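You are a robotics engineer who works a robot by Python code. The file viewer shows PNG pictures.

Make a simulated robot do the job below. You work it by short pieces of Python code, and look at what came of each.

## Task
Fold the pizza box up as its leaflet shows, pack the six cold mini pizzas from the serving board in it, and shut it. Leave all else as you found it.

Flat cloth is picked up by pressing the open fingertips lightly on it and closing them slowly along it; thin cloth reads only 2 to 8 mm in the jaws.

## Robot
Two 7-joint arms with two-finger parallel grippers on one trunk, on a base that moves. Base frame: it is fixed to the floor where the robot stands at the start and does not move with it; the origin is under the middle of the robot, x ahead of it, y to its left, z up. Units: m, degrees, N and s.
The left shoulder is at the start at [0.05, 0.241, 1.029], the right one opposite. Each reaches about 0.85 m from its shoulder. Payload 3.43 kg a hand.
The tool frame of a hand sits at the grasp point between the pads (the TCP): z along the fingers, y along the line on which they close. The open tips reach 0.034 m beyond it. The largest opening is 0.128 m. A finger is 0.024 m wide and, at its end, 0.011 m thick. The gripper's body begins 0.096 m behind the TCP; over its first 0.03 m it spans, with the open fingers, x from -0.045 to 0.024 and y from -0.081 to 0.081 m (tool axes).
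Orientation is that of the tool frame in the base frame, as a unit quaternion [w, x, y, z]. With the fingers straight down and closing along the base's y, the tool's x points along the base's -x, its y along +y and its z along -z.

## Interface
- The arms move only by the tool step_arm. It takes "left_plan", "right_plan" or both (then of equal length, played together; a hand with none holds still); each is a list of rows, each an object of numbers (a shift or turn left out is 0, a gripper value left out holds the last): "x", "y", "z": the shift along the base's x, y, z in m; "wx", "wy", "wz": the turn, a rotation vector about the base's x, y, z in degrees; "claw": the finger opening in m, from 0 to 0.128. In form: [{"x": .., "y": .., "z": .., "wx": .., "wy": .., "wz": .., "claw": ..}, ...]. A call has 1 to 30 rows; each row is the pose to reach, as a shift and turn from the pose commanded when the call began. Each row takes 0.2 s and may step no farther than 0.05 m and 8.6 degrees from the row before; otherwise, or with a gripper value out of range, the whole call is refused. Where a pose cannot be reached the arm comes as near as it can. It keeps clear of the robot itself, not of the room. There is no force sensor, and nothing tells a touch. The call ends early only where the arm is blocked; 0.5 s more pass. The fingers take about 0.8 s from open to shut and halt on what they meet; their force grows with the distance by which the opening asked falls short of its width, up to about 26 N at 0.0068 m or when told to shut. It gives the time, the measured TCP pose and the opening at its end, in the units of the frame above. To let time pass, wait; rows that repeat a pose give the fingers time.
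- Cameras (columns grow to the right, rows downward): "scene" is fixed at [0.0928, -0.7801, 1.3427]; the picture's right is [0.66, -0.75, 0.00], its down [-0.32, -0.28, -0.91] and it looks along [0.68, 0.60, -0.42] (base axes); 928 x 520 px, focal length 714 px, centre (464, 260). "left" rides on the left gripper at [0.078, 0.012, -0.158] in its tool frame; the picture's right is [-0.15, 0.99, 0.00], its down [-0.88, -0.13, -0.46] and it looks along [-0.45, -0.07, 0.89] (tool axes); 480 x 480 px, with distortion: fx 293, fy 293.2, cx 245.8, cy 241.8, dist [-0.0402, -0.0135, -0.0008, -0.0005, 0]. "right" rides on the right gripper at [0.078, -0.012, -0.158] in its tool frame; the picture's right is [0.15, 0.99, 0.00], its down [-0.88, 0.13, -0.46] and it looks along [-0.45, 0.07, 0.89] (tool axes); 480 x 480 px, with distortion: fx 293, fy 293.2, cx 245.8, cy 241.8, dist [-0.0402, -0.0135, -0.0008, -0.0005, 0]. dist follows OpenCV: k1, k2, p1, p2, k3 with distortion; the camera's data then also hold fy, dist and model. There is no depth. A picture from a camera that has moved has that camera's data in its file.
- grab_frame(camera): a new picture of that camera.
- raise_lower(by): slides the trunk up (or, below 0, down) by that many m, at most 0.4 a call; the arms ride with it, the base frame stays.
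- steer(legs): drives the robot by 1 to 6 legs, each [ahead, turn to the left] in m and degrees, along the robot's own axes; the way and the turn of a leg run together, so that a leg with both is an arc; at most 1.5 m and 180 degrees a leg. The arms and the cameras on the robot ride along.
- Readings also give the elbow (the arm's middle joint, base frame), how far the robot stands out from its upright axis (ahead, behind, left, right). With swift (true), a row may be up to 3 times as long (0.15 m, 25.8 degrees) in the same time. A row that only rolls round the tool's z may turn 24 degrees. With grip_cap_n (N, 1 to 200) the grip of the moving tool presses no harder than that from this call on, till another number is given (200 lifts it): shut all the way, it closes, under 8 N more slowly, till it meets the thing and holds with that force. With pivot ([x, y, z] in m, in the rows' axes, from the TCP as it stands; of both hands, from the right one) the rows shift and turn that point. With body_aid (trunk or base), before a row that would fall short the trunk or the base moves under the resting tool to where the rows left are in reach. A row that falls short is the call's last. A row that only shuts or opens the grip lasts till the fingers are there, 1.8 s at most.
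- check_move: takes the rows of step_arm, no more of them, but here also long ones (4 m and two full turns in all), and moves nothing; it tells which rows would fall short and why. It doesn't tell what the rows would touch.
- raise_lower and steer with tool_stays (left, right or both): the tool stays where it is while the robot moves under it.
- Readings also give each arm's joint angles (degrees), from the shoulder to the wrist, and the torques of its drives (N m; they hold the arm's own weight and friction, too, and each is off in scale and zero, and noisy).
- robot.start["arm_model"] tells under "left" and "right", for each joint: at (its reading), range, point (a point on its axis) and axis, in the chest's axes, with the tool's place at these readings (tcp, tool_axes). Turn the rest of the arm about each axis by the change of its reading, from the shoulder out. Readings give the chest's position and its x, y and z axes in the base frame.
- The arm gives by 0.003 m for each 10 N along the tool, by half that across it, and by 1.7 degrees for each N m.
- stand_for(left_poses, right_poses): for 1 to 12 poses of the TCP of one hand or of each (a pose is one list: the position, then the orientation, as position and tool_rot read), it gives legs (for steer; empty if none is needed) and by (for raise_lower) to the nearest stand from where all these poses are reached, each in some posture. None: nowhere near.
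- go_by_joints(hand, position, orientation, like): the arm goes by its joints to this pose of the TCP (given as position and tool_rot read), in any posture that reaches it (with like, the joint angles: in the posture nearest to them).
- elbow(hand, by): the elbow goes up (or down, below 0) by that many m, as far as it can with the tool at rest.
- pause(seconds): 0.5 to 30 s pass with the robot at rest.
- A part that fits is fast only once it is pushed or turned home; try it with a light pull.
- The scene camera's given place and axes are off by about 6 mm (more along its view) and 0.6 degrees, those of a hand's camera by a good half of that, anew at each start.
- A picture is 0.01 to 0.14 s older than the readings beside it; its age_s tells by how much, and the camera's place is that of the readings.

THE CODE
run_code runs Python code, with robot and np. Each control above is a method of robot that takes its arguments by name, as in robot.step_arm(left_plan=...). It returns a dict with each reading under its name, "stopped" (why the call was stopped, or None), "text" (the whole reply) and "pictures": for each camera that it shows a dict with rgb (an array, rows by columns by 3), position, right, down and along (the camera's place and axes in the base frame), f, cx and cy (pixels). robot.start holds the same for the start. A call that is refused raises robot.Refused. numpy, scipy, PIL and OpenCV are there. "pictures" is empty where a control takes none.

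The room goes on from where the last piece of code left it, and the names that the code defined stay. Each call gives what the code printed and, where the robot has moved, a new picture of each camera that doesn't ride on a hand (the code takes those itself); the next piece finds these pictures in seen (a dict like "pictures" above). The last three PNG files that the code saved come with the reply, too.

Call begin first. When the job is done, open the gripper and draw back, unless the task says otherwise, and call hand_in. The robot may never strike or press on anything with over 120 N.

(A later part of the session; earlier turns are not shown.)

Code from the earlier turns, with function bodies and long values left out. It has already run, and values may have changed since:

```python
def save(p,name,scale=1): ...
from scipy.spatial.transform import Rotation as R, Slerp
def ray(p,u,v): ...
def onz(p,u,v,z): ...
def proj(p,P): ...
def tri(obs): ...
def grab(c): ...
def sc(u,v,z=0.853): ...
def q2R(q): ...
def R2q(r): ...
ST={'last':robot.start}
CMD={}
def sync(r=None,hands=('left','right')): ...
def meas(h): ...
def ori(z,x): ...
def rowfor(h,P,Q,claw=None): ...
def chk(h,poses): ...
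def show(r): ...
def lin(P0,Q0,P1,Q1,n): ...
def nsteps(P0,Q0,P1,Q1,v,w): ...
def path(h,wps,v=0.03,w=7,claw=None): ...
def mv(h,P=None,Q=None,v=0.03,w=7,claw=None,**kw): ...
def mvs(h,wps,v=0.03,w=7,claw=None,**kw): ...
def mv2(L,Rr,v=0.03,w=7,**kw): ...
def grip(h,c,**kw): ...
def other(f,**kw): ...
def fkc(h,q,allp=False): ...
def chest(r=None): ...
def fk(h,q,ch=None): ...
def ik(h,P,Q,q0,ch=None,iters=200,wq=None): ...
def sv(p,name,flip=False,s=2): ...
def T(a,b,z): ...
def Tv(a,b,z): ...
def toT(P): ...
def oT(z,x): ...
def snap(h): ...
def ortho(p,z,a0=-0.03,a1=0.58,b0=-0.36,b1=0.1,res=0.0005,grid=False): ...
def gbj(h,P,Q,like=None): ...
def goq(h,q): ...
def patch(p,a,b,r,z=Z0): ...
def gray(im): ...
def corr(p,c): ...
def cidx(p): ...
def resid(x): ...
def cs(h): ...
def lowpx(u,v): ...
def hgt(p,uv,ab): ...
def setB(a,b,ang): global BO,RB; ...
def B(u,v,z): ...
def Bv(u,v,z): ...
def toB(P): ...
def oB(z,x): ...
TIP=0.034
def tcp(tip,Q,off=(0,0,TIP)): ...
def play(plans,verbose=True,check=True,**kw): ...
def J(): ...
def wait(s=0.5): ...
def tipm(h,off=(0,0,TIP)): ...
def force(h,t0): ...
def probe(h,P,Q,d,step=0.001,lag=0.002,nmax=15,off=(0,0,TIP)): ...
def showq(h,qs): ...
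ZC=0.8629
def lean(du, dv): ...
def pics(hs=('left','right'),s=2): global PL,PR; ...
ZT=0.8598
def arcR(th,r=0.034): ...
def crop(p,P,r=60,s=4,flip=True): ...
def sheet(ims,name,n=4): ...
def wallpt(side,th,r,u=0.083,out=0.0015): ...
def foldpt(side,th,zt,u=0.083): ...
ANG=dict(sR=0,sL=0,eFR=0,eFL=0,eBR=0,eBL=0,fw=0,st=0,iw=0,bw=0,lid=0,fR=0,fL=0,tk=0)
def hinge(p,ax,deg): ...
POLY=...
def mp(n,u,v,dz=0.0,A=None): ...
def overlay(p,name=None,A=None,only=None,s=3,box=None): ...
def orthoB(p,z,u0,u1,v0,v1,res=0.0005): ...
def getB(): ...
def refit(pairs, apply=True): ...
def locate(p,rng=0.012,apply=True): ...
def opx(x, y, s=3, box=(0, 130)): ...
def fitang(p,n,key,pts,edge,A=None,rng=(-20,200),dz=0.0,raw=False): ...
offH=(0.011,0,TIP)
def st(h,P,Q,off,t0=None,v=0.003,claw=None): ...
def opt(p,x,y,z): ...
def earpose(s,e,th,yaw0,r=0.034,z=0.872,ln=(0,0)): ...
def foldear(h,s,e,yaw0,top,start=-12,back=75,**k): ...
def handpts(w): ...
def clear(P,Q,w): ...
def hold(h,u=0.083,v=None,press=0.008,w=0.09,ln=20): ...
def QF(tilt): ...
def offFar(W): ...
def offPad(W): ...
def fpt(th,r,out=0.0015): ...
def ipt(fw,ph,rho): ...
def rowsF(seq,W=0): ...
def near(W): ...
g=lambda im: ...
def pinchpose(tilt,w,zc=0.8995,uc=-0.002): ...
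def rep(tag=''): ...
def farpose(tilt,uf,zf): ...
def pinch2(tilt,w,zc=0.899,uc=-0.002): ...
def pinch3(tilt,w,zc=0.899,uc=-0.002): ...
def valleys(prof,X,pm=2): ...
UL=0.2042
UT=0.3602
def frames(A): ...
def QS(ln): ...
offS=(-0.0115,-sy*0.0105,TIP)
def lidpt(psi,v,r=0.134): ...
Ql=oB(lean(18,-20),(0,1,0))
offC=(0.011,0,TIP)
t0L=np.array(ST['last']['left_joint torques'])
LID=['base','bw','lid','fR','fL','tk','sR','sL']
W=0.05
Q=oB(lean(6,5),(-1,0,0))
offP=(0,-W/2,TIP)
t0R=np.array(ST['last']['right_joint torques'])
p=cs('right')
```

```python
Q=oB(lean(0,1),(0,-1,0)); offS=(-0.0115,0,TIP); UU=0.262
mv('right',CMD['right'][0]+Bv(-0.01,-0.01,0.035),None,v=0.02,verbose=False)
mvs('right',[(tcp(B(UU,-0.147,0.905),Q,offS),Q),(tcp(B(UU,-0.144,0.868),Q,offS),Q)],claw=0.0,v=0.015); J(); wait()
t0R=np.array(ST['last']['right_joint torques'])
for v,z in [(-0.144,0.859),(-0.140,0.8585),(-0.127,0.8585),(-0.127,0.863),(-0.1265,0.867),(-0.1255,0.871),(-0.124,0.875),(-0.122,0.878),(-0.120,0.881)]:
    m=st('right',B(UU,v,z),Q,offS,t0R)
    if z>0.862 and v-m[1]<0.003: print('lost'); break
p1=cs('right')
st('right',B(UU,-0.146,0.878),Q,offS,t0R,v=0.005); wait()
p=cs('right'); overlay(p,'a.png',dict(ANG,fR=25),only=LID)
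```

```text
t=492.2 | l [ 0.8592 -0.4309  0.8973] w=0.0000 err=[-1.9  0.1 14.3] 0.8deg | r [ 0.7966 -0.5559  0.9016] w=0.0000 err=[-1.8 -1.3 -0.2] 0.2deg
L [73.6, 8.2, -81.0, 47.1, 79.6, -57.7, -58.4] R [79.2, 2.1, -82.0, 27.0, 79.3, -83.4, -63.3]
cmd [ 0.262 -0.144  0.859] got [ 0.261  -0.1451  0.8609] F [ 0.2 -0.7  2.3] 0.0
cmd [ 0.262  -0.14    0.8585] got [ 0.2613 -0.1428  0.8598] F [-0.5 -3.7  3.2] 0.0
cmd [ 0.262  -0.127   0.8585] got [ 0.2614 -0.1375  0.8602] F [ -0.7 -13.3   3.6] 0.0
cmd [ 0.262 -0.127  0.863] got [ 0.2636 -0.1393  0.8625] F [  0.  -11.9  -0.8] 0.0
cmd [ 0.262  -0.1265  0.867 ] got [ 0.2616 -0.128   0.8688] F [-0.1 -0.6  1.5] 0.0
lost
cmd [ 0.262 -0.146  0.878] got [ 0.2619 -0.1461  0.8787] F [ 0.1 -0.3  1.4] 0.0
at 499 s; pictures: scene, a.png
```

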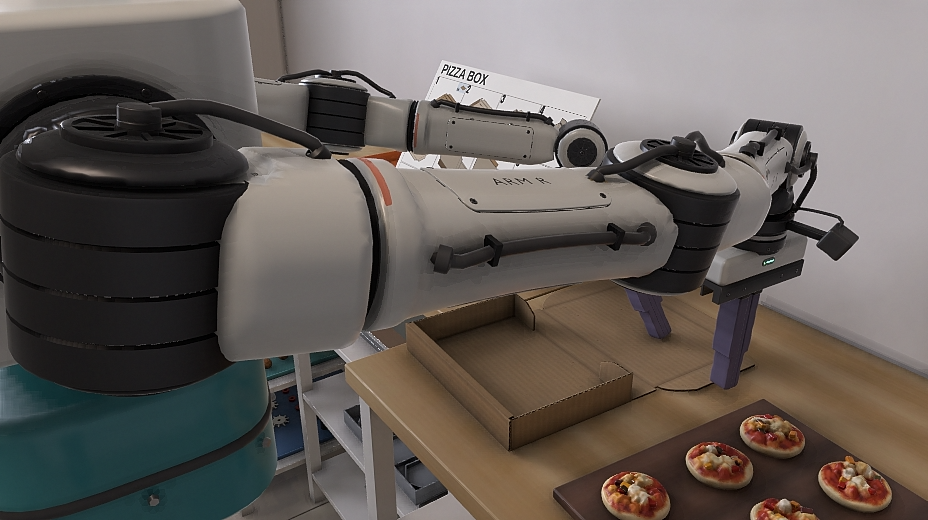

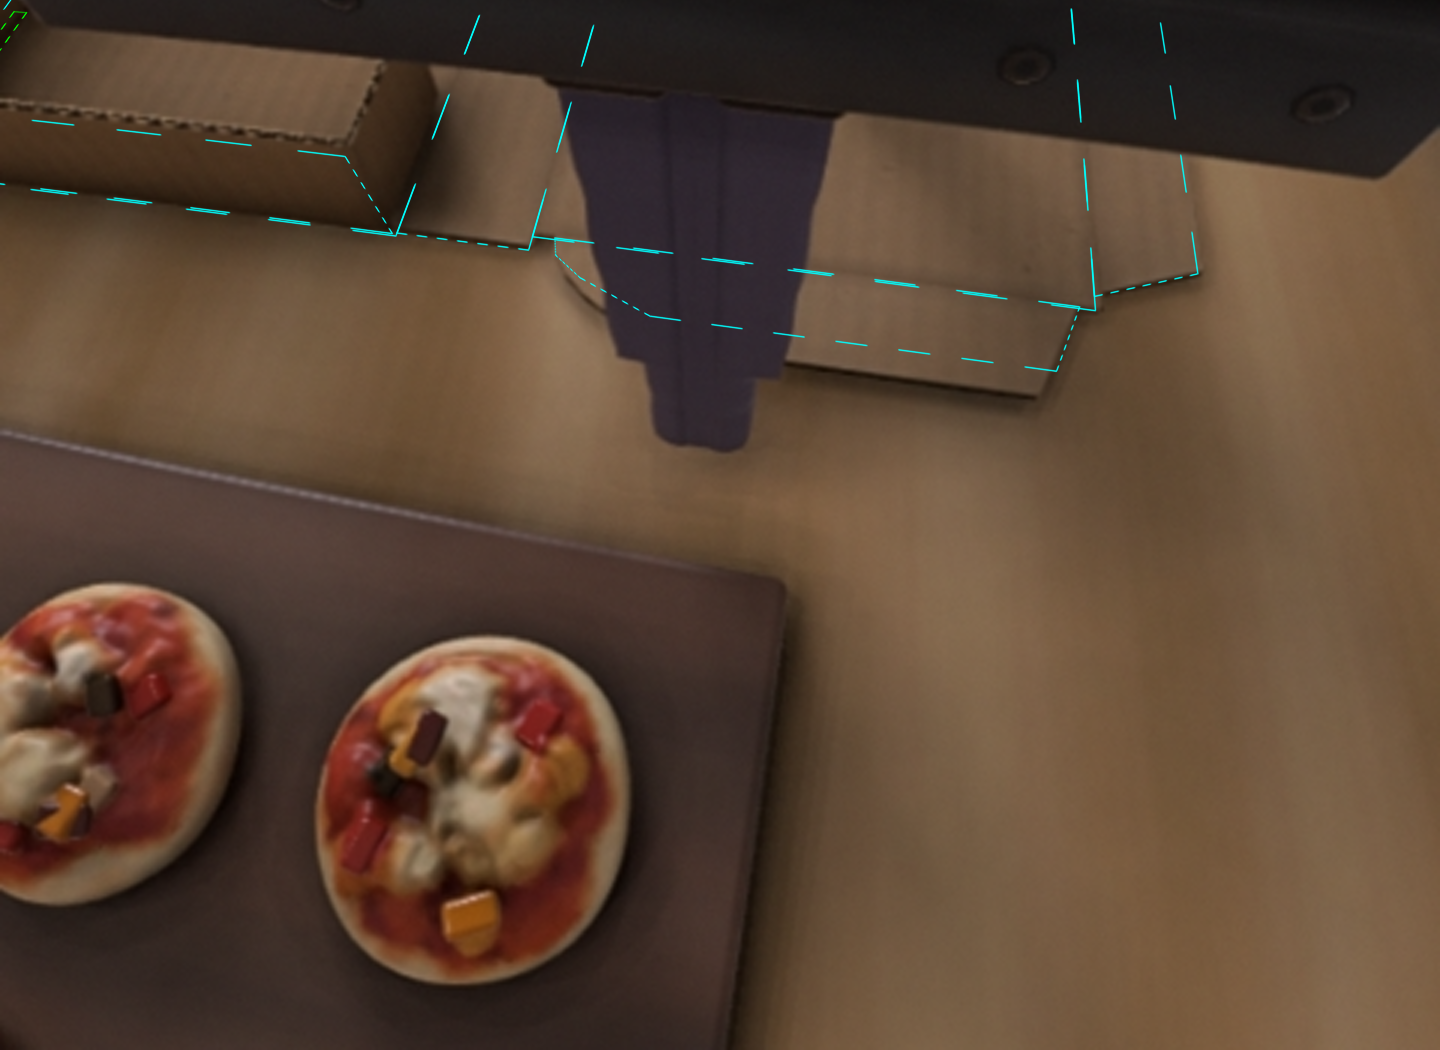

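```python
st('right',B(UU,-0.145,0.866),Q,offS,t0R,v=0.006)
for v,z in [(-0.144,0.859),(-0.140,0.8585),(-0.134,0.8585),(-0.134,0.863),(-0.1335,0.866),(-0.133,0.869),(-0.132,0.872),(-0.1305,0.875),(-0.128,0.878),(-0.125,0.881),(-0.122,0.883)]:
    m=st('right',B(UU,v,z),Q,offS,t0R)
    if z>0.862 and v-m[1]<0.002: print('lost'); break
p1=cs('right')
st('right',B(UU,-0.146,0.878),Q,offS,t0R,v=0.005); wait()
p=cs('right'); overlay(p,'a.png',dict(ANG,fR=25),only=LID)
```

```text
cmd [ 0.262 -0.145  0.866] got [ 0.2618 -0.1459  0.8672] F [-0.2 -0.3  1.7] 0.0
cmd [ 0.262 -0.144  0.859] got [ 0.2612 -0.1446  0.8605] F [-0.2 -1.   2.1] 0.0
cmd [ 0.262  -0.14    0.8585] got [ 0.2616 -0.1444  0.8602] F [-0.4 -3.3  2.8] 0.0
cmd [ 0.262  -0.134   0.8585] got [ 0.2618 -0.1379  0.8592] F [-0.5 -5.   3.7] 0.0
cmd [ 0.262 -0.134  0.863] got [ 0.2627 -0.1377  0.8616] F [ 0.3 -5.  -0.6] 0.0
cmd [ 0.262  -0.1335  0.866 ] got [ 0.2617 -0.1338  0.8661] F [ 0.4 -0.3 -0.3] 0.0
lost
cmd [ 0.262 -0.146  0.878] got [ 0.2619 -0.1465  0.8792] F [ 0.  -0.   1.2] 0.0
at 506 s; pictures: scene, a.png
```

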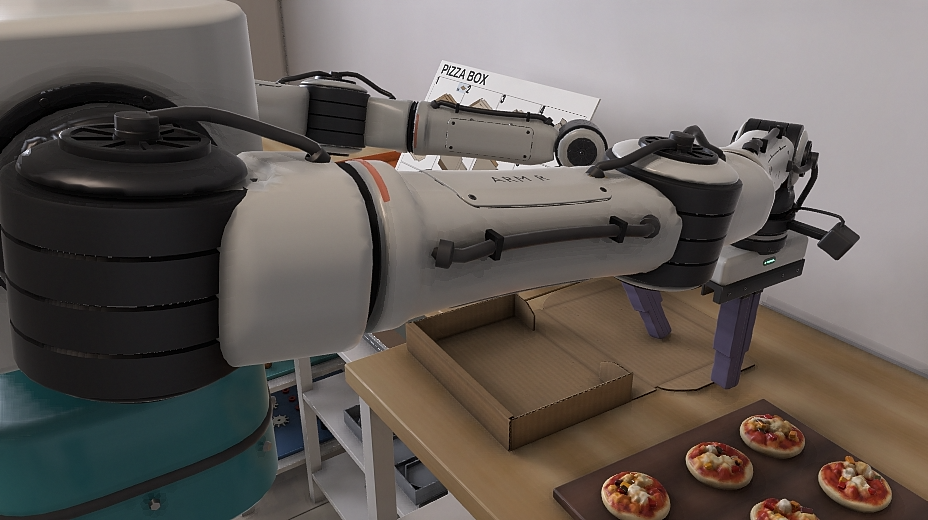

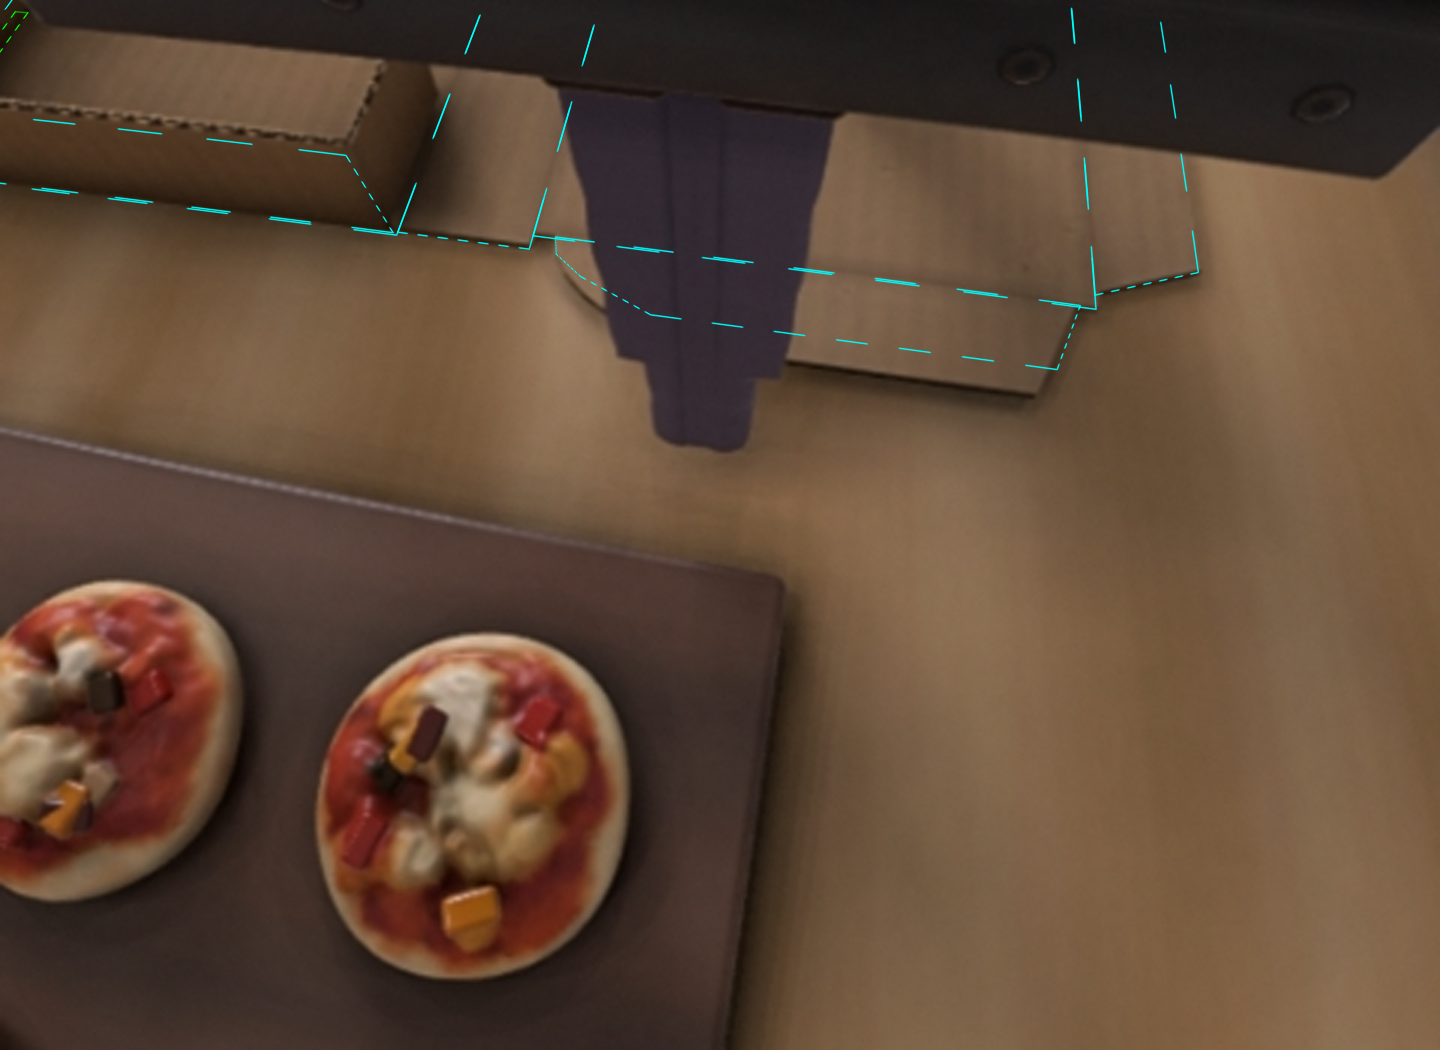

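```python
refit([((UL,-0.113),opt(p,530,246,ZC)[:2]),((0.344,-0.1385),opt(p,1035,394,ZC+0.002)[:2]),((0.390,-0.092),opt(p,1199,274,ZC)[:2]),((0.166,-0.1155),opt(p,396,234,ZT)[:2])])
mv('right',CMD['right'][0]+Bv(0,-0.01,0.05),None,v=0.02,verbose=False)
def QSh(pitch,tilt=42):
    return RB*R.from_rotvec([0,-np.radians(pitch),0])*RB.inv()*oB(lean(0,tilt),(-1,0,0))
W=0.045; offP=(0,-W/2,TIP); Q=QSh(14)
print(RB.inv().apply(Q.apply([0,0,1])))
mvs('right',[(tcp(B(0.27,-0.17,0.94),oB(lean(10,15),(-1,-0.4,0)),offP),oB(lean(10,15),(-1,-0.4,0))),(tcp(B(0.305,-0.16,0.915),Q,offP),Q)],claw=W); J()
mv('left',CMD['left'][0]+[0,0,0.085],None,v=0.02,verbose=False)
Ql=oB(lean(0,0),(-1,0,0))
mvs('left',[(B(0.12,-0.02,0.97),oB(lean(5,-10),(-1,1,0))),(tcp(B(0.085,-0.115,0.915),Ql),Ql)],claw=0.035); J(); wait()
pl=cs('left'); overlay(pl,'b.png',only=LID+['fw'])
```

```text
shift mm [0.863  5.0736] turn -0.80 resid 1.331596042850422
B [ 0.0741 -0.1287 -3.8923]
[ 0.1798  0.6691 -0.7211]
t=510.4 | l [ 0.8617 -0.4311  0.8974] w=0.0000 err=[ 0.6 -0.1 14.4] 0.8deg | r [ 0.8254 -0.5739  0.9545] w=0.0454 err=[-0.5 -1.1  0.4] 0.2deg
L [73.9, 8.4, -81.0, 47.3, 79.5, -57.9, -58.2] R [68.7, 24.5, -60.5, 45.7, 101.0, -67.5, 5.7]
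t=515.8 | l [ 0.6418 -0.4573  0.9484] w=0.0350 err=[-1.1  0.1 -0.6] 0.3deg | r [ 0.8263 -0.5757  0.952 ] w=0.0454 err=[ 0.4 -2.9 -2.1] 0.3deg
L [81.1, -1.3, -86.0, 73.7, 80.3, -91.7, 71.7] R [68.7, 24.6, -60.6, 46.0, 100.8, -67.4, 6.0]
at 516 s; pictures: scene, b.png
```

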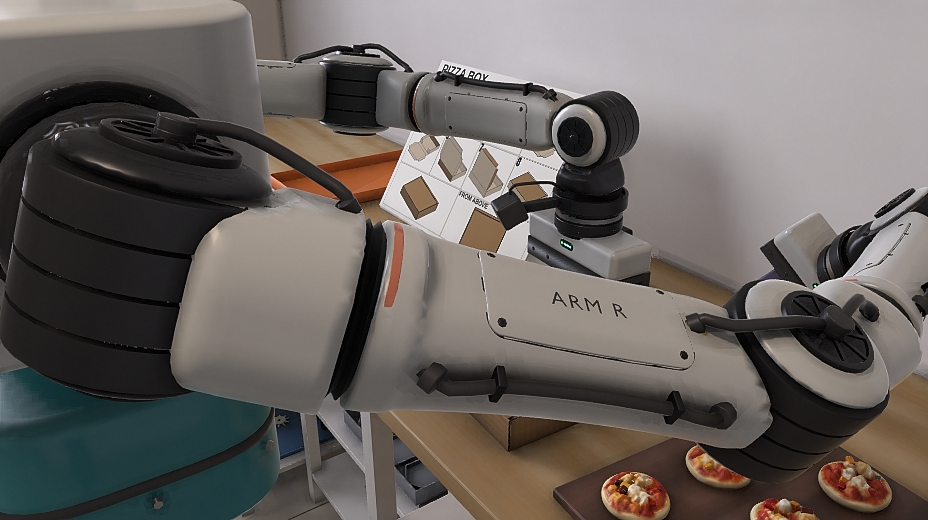

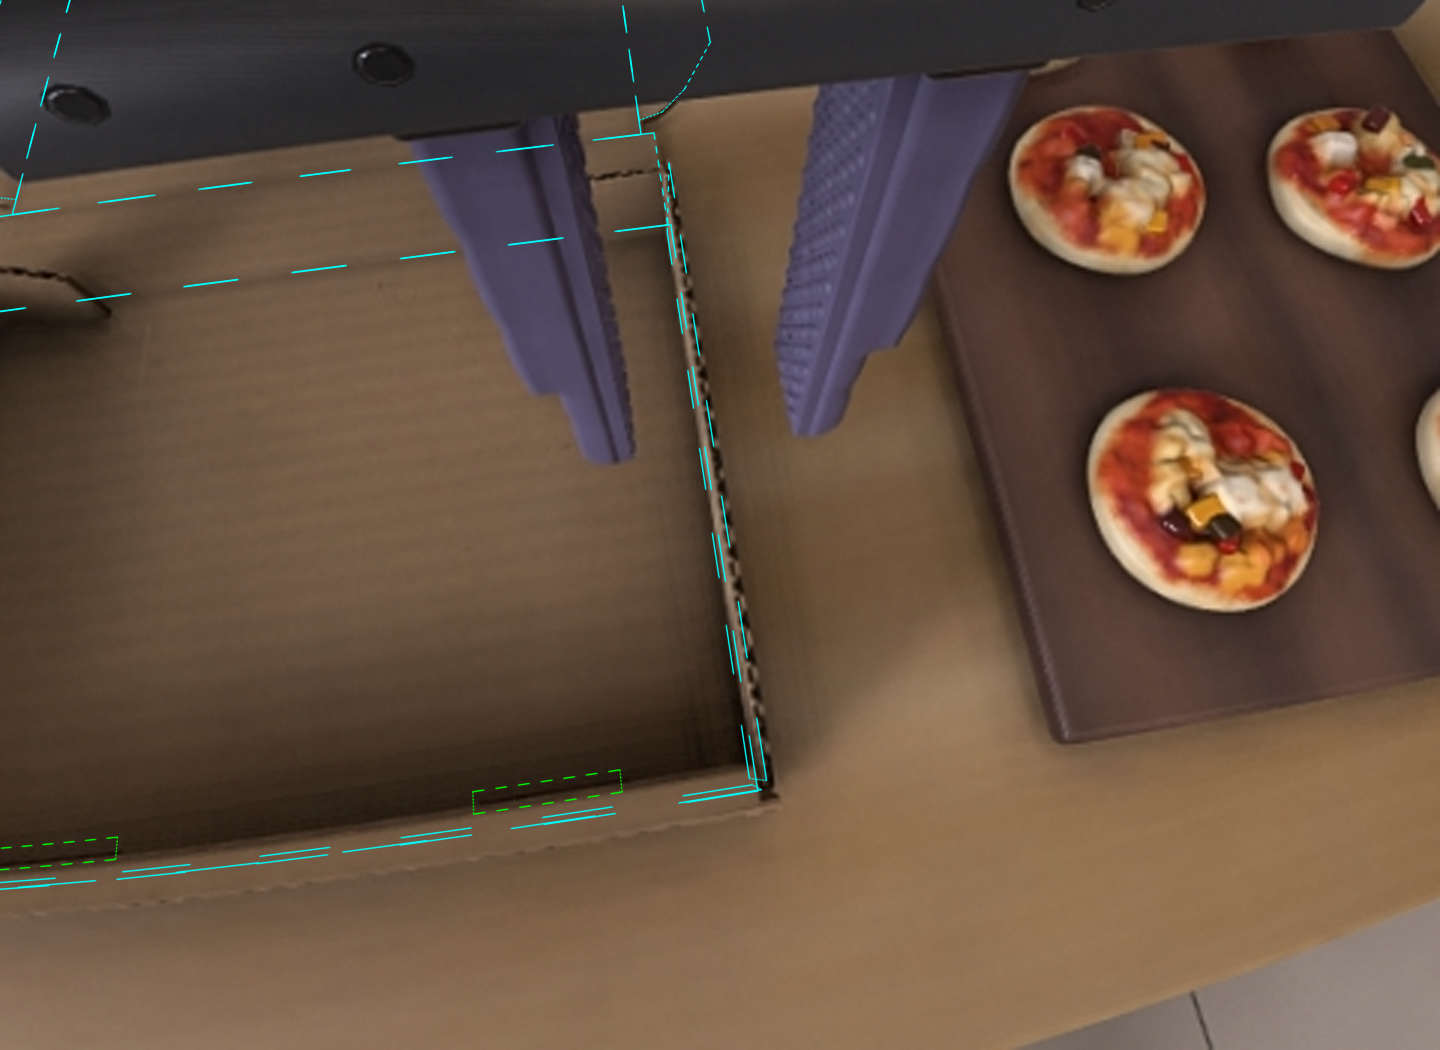

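```python
def armz(h):
    p_,Rm,pts,_=fk(h,ST['last'][h+'_joint angles']); print(h,'elbow',toT(pts[3]).round(3),'wrist',toT(pts[5]).round(3),'chest z',ST['last']['chest position'][2])
armz('right')
mv('left',tcp(B(0.085,-0.1155,0.878),Ql),Ql,v=0.012,verbose=False)
grip('left',0.0)
def rot_about(P,Q,c,ax,deg):
    Rr_=R.from_rotvec(np.array(ax)*np.radians(deg)); return c+Rr_.apply(np.array(P)-c),Rr_*Q
PL0,QL0=CMD['left']
play({'left':[(*rot_about(PL0,QL0,B(0,0.118,ZT),Bv(-1,0,0),d),None) for d in (1.5,3,4.5,6)]}); wait()
p=cs('right'); overlay(p,'a.png',only=LID); armz('right')
```

```text
right elbow [ 0.012 -0.531  1.13 ] wrist [ 0.306 -0.469  1.123] chest z 1.2263
t=518.2 | l [ 0.641  -0.4582  0.9128] w=0.0020 err=[-1.7 -0.3  0.8] 0.1deg | r [ 0.8264 -0.5753  0.9519] w=0.0454 err=[ 0.5 -2.5 -2.2] 0.3deg
t=519.4 | l [ 0.6427 -0.4513  0.9361] w=0.0018 err=[-2.2  0.2 -0. ] 0.2deg | r [ 0.8264 -0.5752  0.9518] w=0.0454 err=[ 0.5 -2.4 -2.3] 0.3deg
right elbow [ 0.012 -0.531  1.13 ] wrist [ 0.306 -0.469  1.123] chest z 1.2263
at 520 s; pictures: scene, a.png
```

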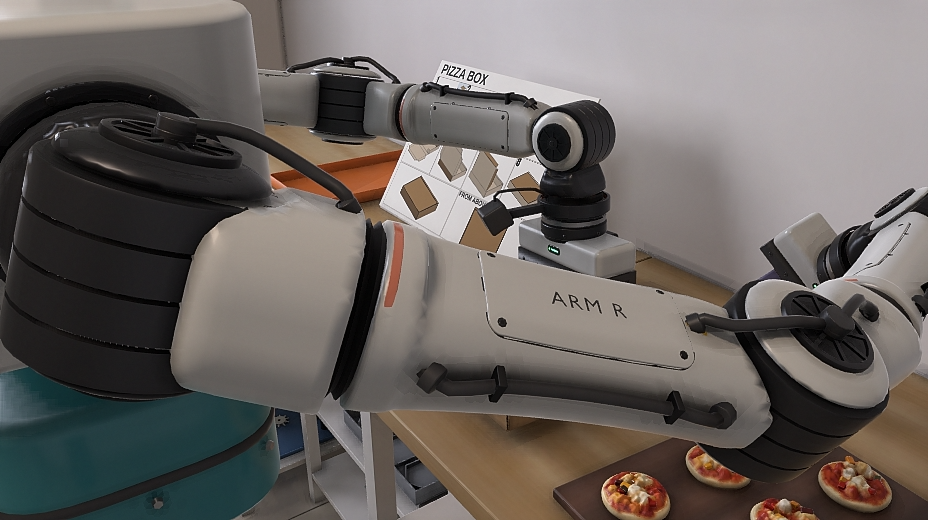

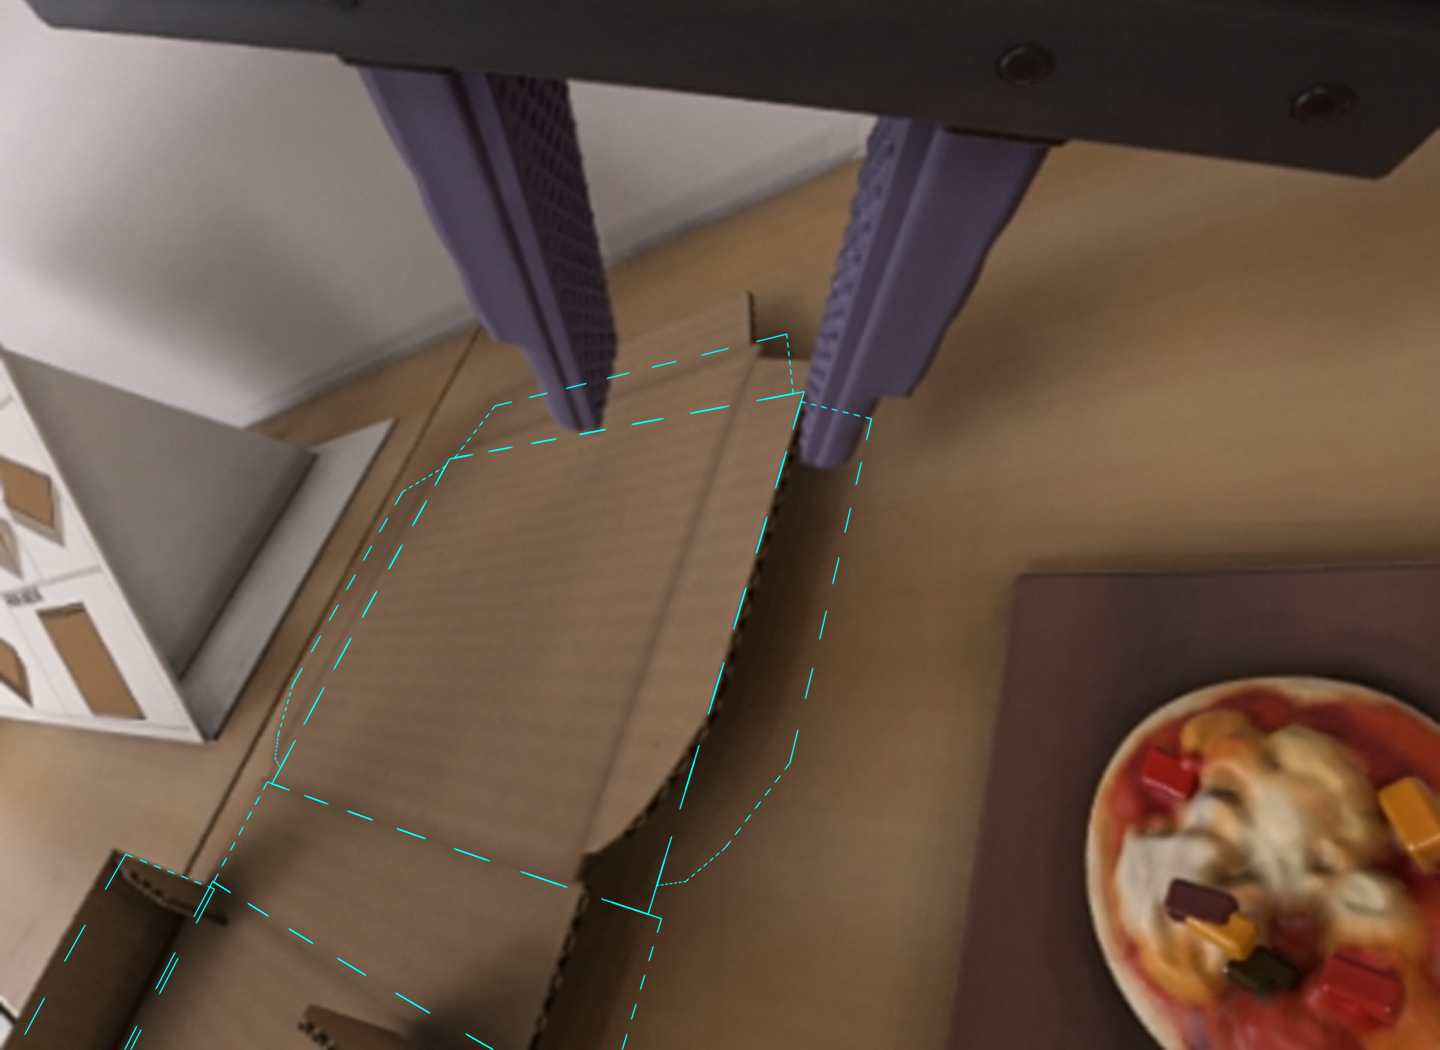

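```python
zt=Q.apply([0,0,1]); UE=0.31
mvs('right',[(tcp(B(UE,-0.152,0.887)+0.016*zt,Q,offP),Q)],v=0.01,verbose=False); wait()
t0R=np.array(ST['last']['right_joint torques'])
st('right',B(UE,-0.137,0.887)+0.016*zt,Q,offP,t0R)
st('right',B(UE,-0.136,0.890)+0.016*zt,Q,offP,t0R)
ims=[overlay(cs('right'),None,only=['base'],s=2)]
play({'left':[(*rot_about(PL0,QL0,B(0,0.118,ZT),Bv(-1,0,0),d),None) for d in (5,4,3)]},verbose=False)
grip('left',0.035,verbose=False); wait()
ims.append(overlay(cs('right'),None,only=['base'],s=2))
mv('left',CMD['left'][0]+[0,0,0.055],None,v=0.015,verbose=False)
def hold2(h,u=0.10,v=0.0,press=0.010,w=0.08,ln=20):
    Q=oB(lean(ln,0),(-1,0,0)); P=tcp(B(u,v,0.885),Q,offH)
    mv(h,[P[0],P[1],max(CMD[h][0][2],P[2]+0.04)],Q,claw=w,verbose=False)
    mv(h,P,Q,v=0.015,verbose=False); t0=np.array(ST['last'][h+'_joint torques'])
    mv(h,tcp(B(u,v,ZC-press),Q,offH),Q,v=0.004,verbose=False); print('hold',RB.inv().apply(force(h,t0)),toB(tipm(h,offH)))
hold2('left',v=0.015)
print(RB.inv().apply(force('right',t0R)))
sheet(ims,'seq.png',2)
p=cs('right'); overlay(p,'a.png',dict(ANG,bw=5,lid=4,fR=15),only=LID)
```

```text
cmd [ 0.3129 -0.1263  0.8755] got [ 0.313  -0.1269  0.8754] F [-0.3  0.3  0.1] 0.0453
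cmd [ 0.3129 -0.1253  0.8785] got [ 0.3126 -0.1268  0.8784] F [-0.9 -0.8 -0.2] 0.0453
hold [-4.5925  3.7647 20.2838] [0.0995 0.0144 0.862 ]
[ 1.1177 -0.5154 -0.5167]
at 533 s; pictures: scene, seq.png, a.png
```

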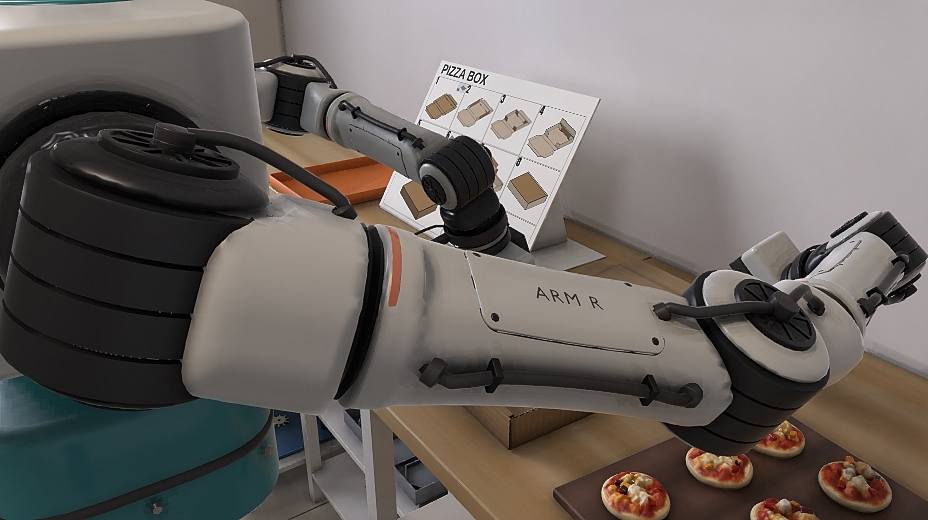

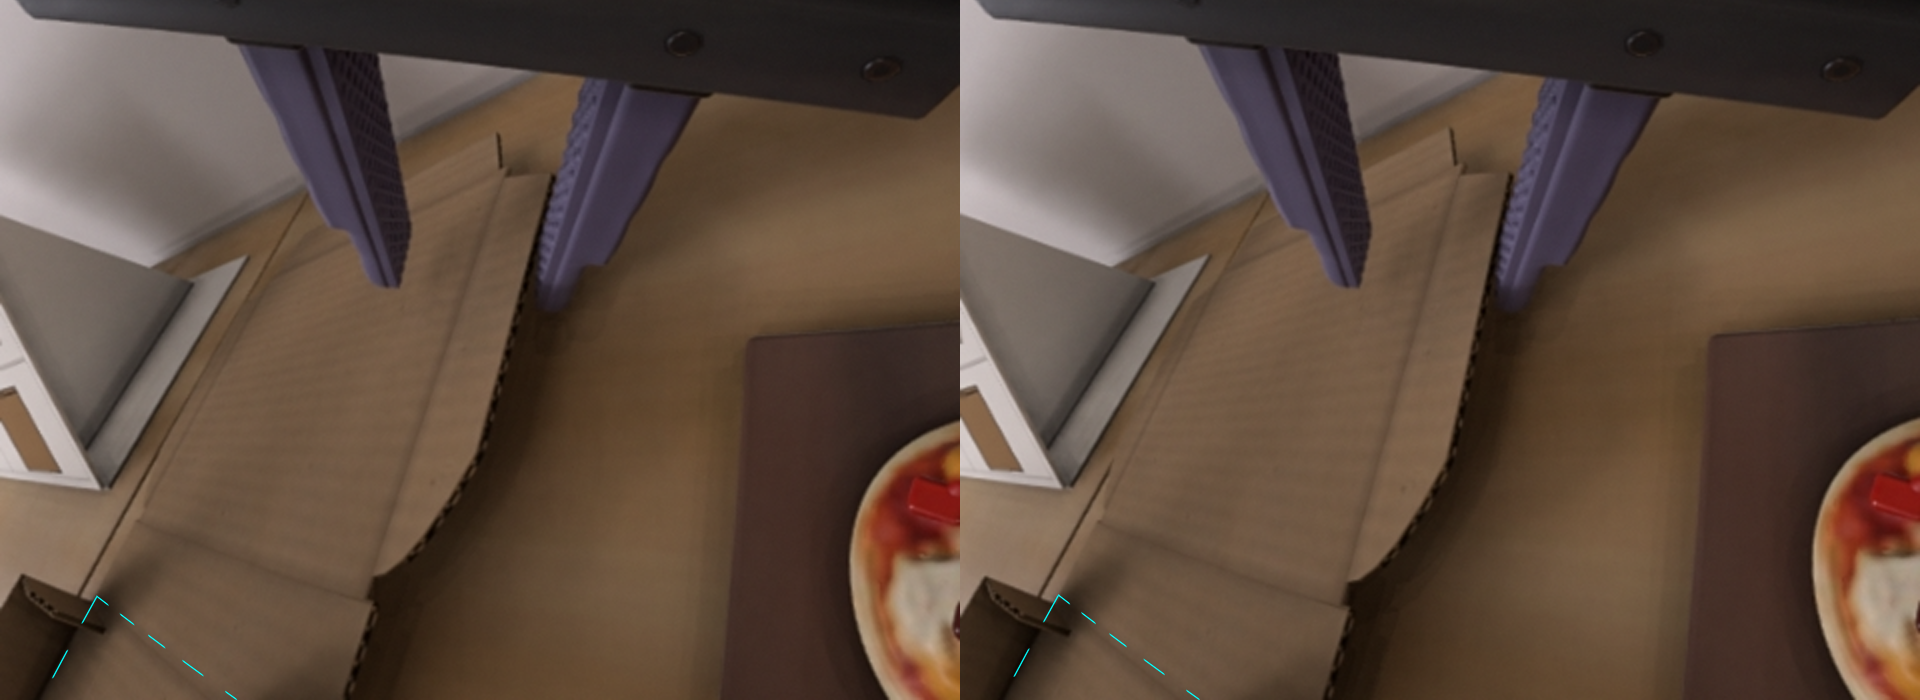

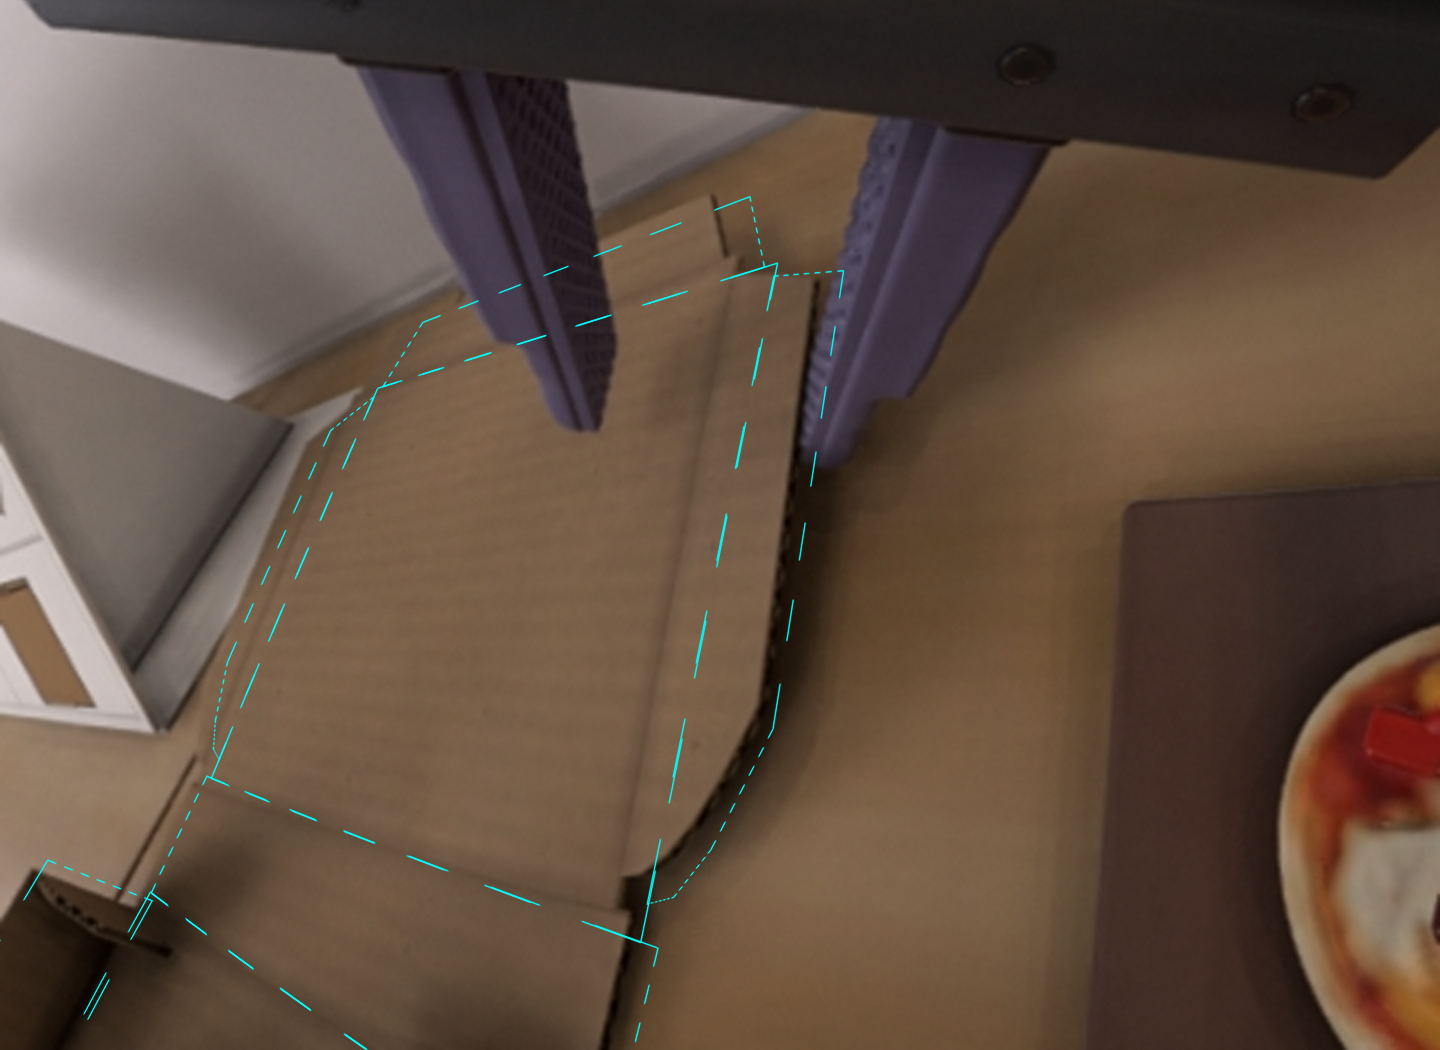

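```python
tipc=toB(CMD['right'][0]+Q.apply(offP))
st('right',B(*tipc)+Bv(0,0.002,0.010),Q,offP,t0R)
tipc=toB(CMD['right'][0]+Q.apply(offP))
st('right',B(*tipc)+0.012*zt+Bv(0,0,0.002),Q,offP,t0R)
pl=cs('left'); overlay(pl,'b.png',dict(ANG,bw=8,lid=5,fR=15),only=LID+['fw'])
p=cs('right'); overlay(p,'a.png',dict(ANG,bw=8,lid=5,fR=15),only=LID)
```

```text
cmd [ 0.3129 -0.1233  0.8885] got [ 0.3108 -0.1255  0.8885] F [-0.7 -2.  -1.8] 0.0461
cmd [ 0.315  -0.1153  0.8818] got [ 0.3148 -0.1212  0.8813] F [-0.3 -6.2 -0.7] 0.0465
at 535 s; pictures: scene, b.png, a.png
```

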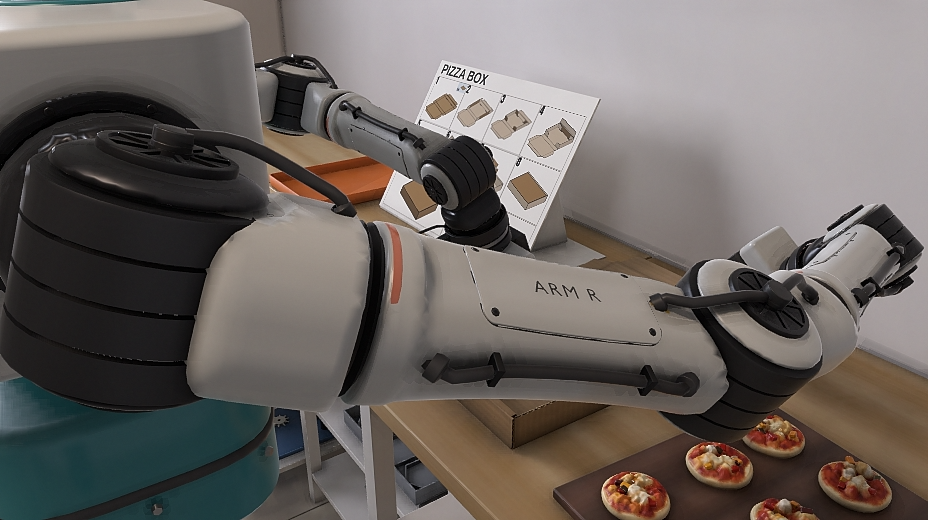

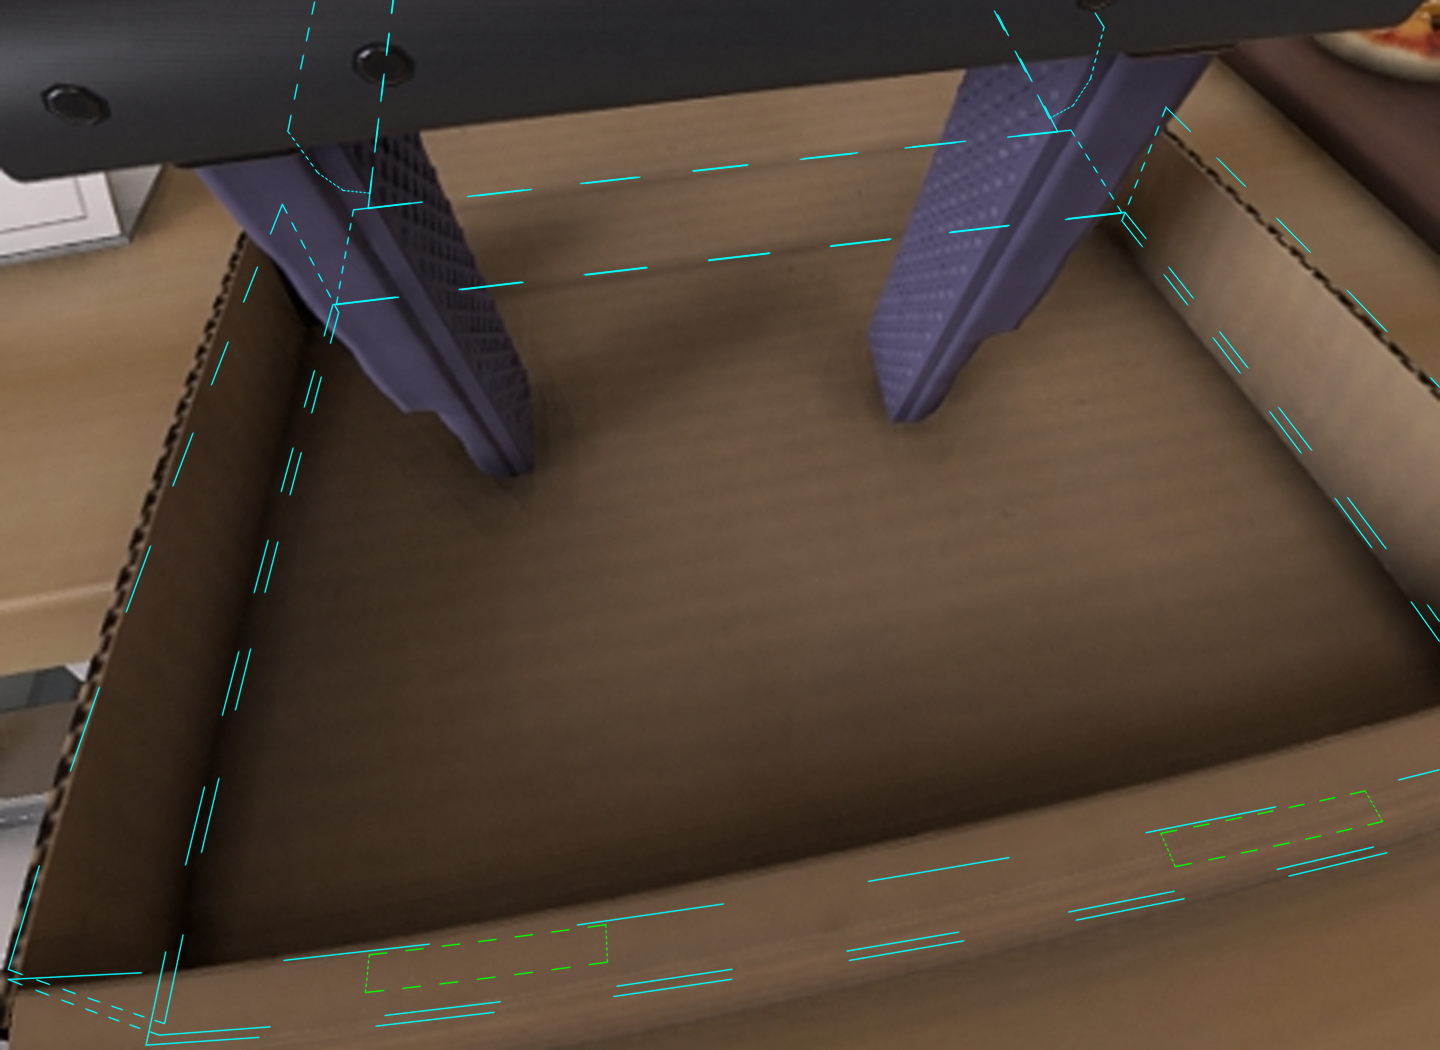

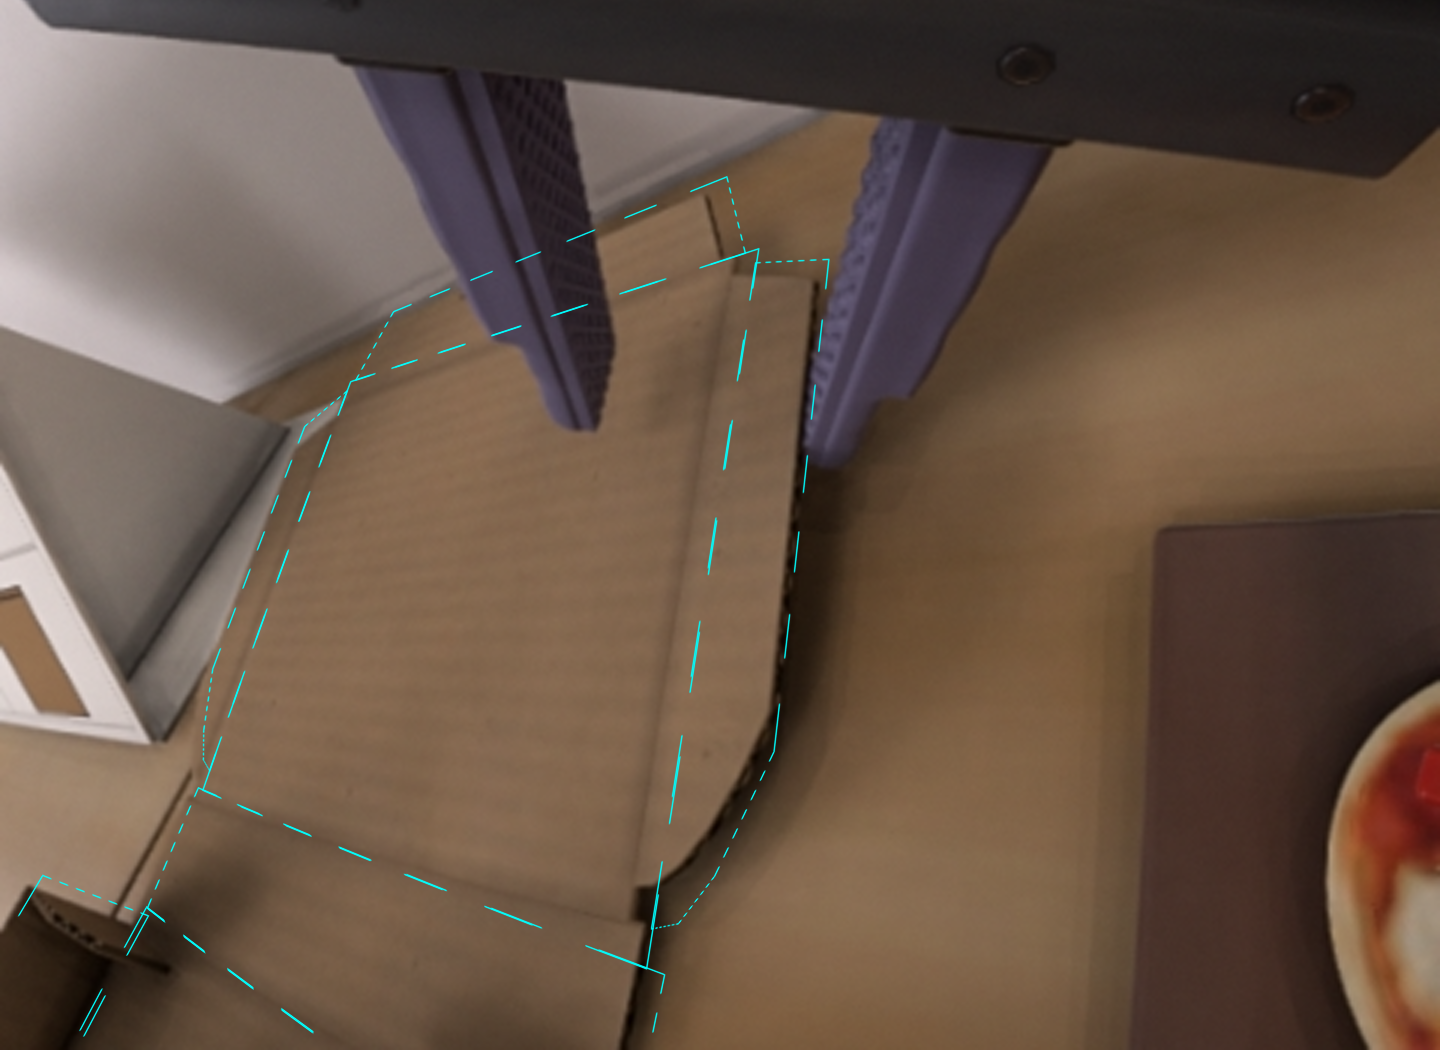

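```python
print(getB()); print(ANG)
p=cs('scene'); pl=cs('left'); pr=cs('right')
sv(g(p['rgb']),'s.png') if False else None
```

```text
(np.float64(0.07406262346883495), np.float64(-0.12873402538626744), np.float64(-3.8922554432707535))
{'sR': 87, 'sL': 87, 'eFR': 89, 'eFL': 90, 'eBR': 90, 'eBL': 92, 'fw': 90, 'st': 90, 'iw': 90, 'bw': 0, 'lid': 0, 'fR': 0, 'fL': 0, 'tk': 0}
at 535 s; pictures: none, as the robot has not moved
```

```python
print(POLY)
A=dict(ANG); A['bw']=10
overlay(pl,'l.png',A); overlay(pr,'r.png',A); overlay(p,'s.png',A,s=2)
print(CMD, toB(tipm('right',offP)), RB.inv().apply(force('right',t0R)))
J()
```

```text
{'base': [(0, -0.114), (0.166, -0.114), (0.166, 0.114), (0, 0.114)], 'fw': [(0, -0.113), (0, 0.113), (-0.0385, 0.113), (-0.0385, -0.113)], 'st': [(-0.0385, -0.11), (-0.0385, 0.11), (-0.045, 0.11), (-0.045, -0.11)], 'iw': [(-0.045, -0.1095), (-0.045, 0.1095), (-0.08, 0.1095), (-0.08, 0.079), (-0.083, 0.079), (-0.083, 0.046), (-0.08, 0.046), (-0.08, -0.046), (-0.083, -0.046), (-0.083, -0.079), (-0.08, -0.079), (-0.08, -0.1095)], 'bw': [(0.166, -0.113), (0.166, 0.113), (0.2042, 0.113), (0.2042, -0.113)], 'lid': [(0.2042, -0.1085), (0.2042, 0.1085), (0.3602, 0.1085), (0.3602, -0.1085)], 'tk': [(0.3602, -0.104), (0.3602, 0.104), (0.39, 0.092), (0.39, -0.092)], 'sR': [(0.003, -0.114), (0.164, -0.114), (0.164, -0.151), (0.003, -0.151)], 'eFR': [(0.003, -0.1167), (0.003, -0.149), (-0.025, -0.149), (-0.044, -0.14), (-0.044, -0.1167)], 'eBR': [(0.164, -0.1167), (0.164, -0.149), (0.193, -0.149), (0.212, -0.14), (0.212, -0.1167)], 'fR': [(0.2105, -0.1085), (0.213, -0.117), (0.222, -0.126), (0.243, -0.1385), (0.344, -0.1385), (0.356, -0.1085)], 'sL': [(0.003, 0.114), (0.164, 0.114), (0.164, 0.151), (0.003, 0.151)], 'eFL': [(0.003, 0.1167), (0.003, 0.149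), (-0.025, 0.149), (-0.044, 0.14), (-0.044, 0.1167)], 'eBL': [(0.164, 0.1167), (0.164, 0.149), (0.193, 0.149), (0.212, 0.14), (0.212, 0.1167)], 'fL': [(0.2105, 0.1085), (0.213, 0.117), (0.222, 0.126), (0.243, 0.1385), (0.344, 0.1385), (0.356, 0.1085)]}
{'left': [array([ 0.6973, -0.3386,  0.8886]), Rotation.from_matrix(array([[-0.8907,  0.3188,  0.3242],
                            [ 0.2996,  0.9478, -0.109 ],
                            [-0.342 , -0.    , -0.9397]]))], 'right': [array([ 0.8496, -0.5336,  0.9209]), Rotation.from_matrix(array([[-0.9197,  0.0835,  0.3837],
                            [ 0.3094,  0.756 ,  0.5769],
                            [-0.2419,  0.6493, -0.7211]]))]} [ 0.3148 -0.1212  0.8813] [-0.2993 -6.235  -0.7203]
L [76.7, 25.2, -93.7, 105.2, 55.6, -80.8, 81.8] R [69.2, 16.7, -63.0, 36.9, 100.7, -63.9, 3.5]
at 535 s; pictures: l.png, r.png, s.png
```

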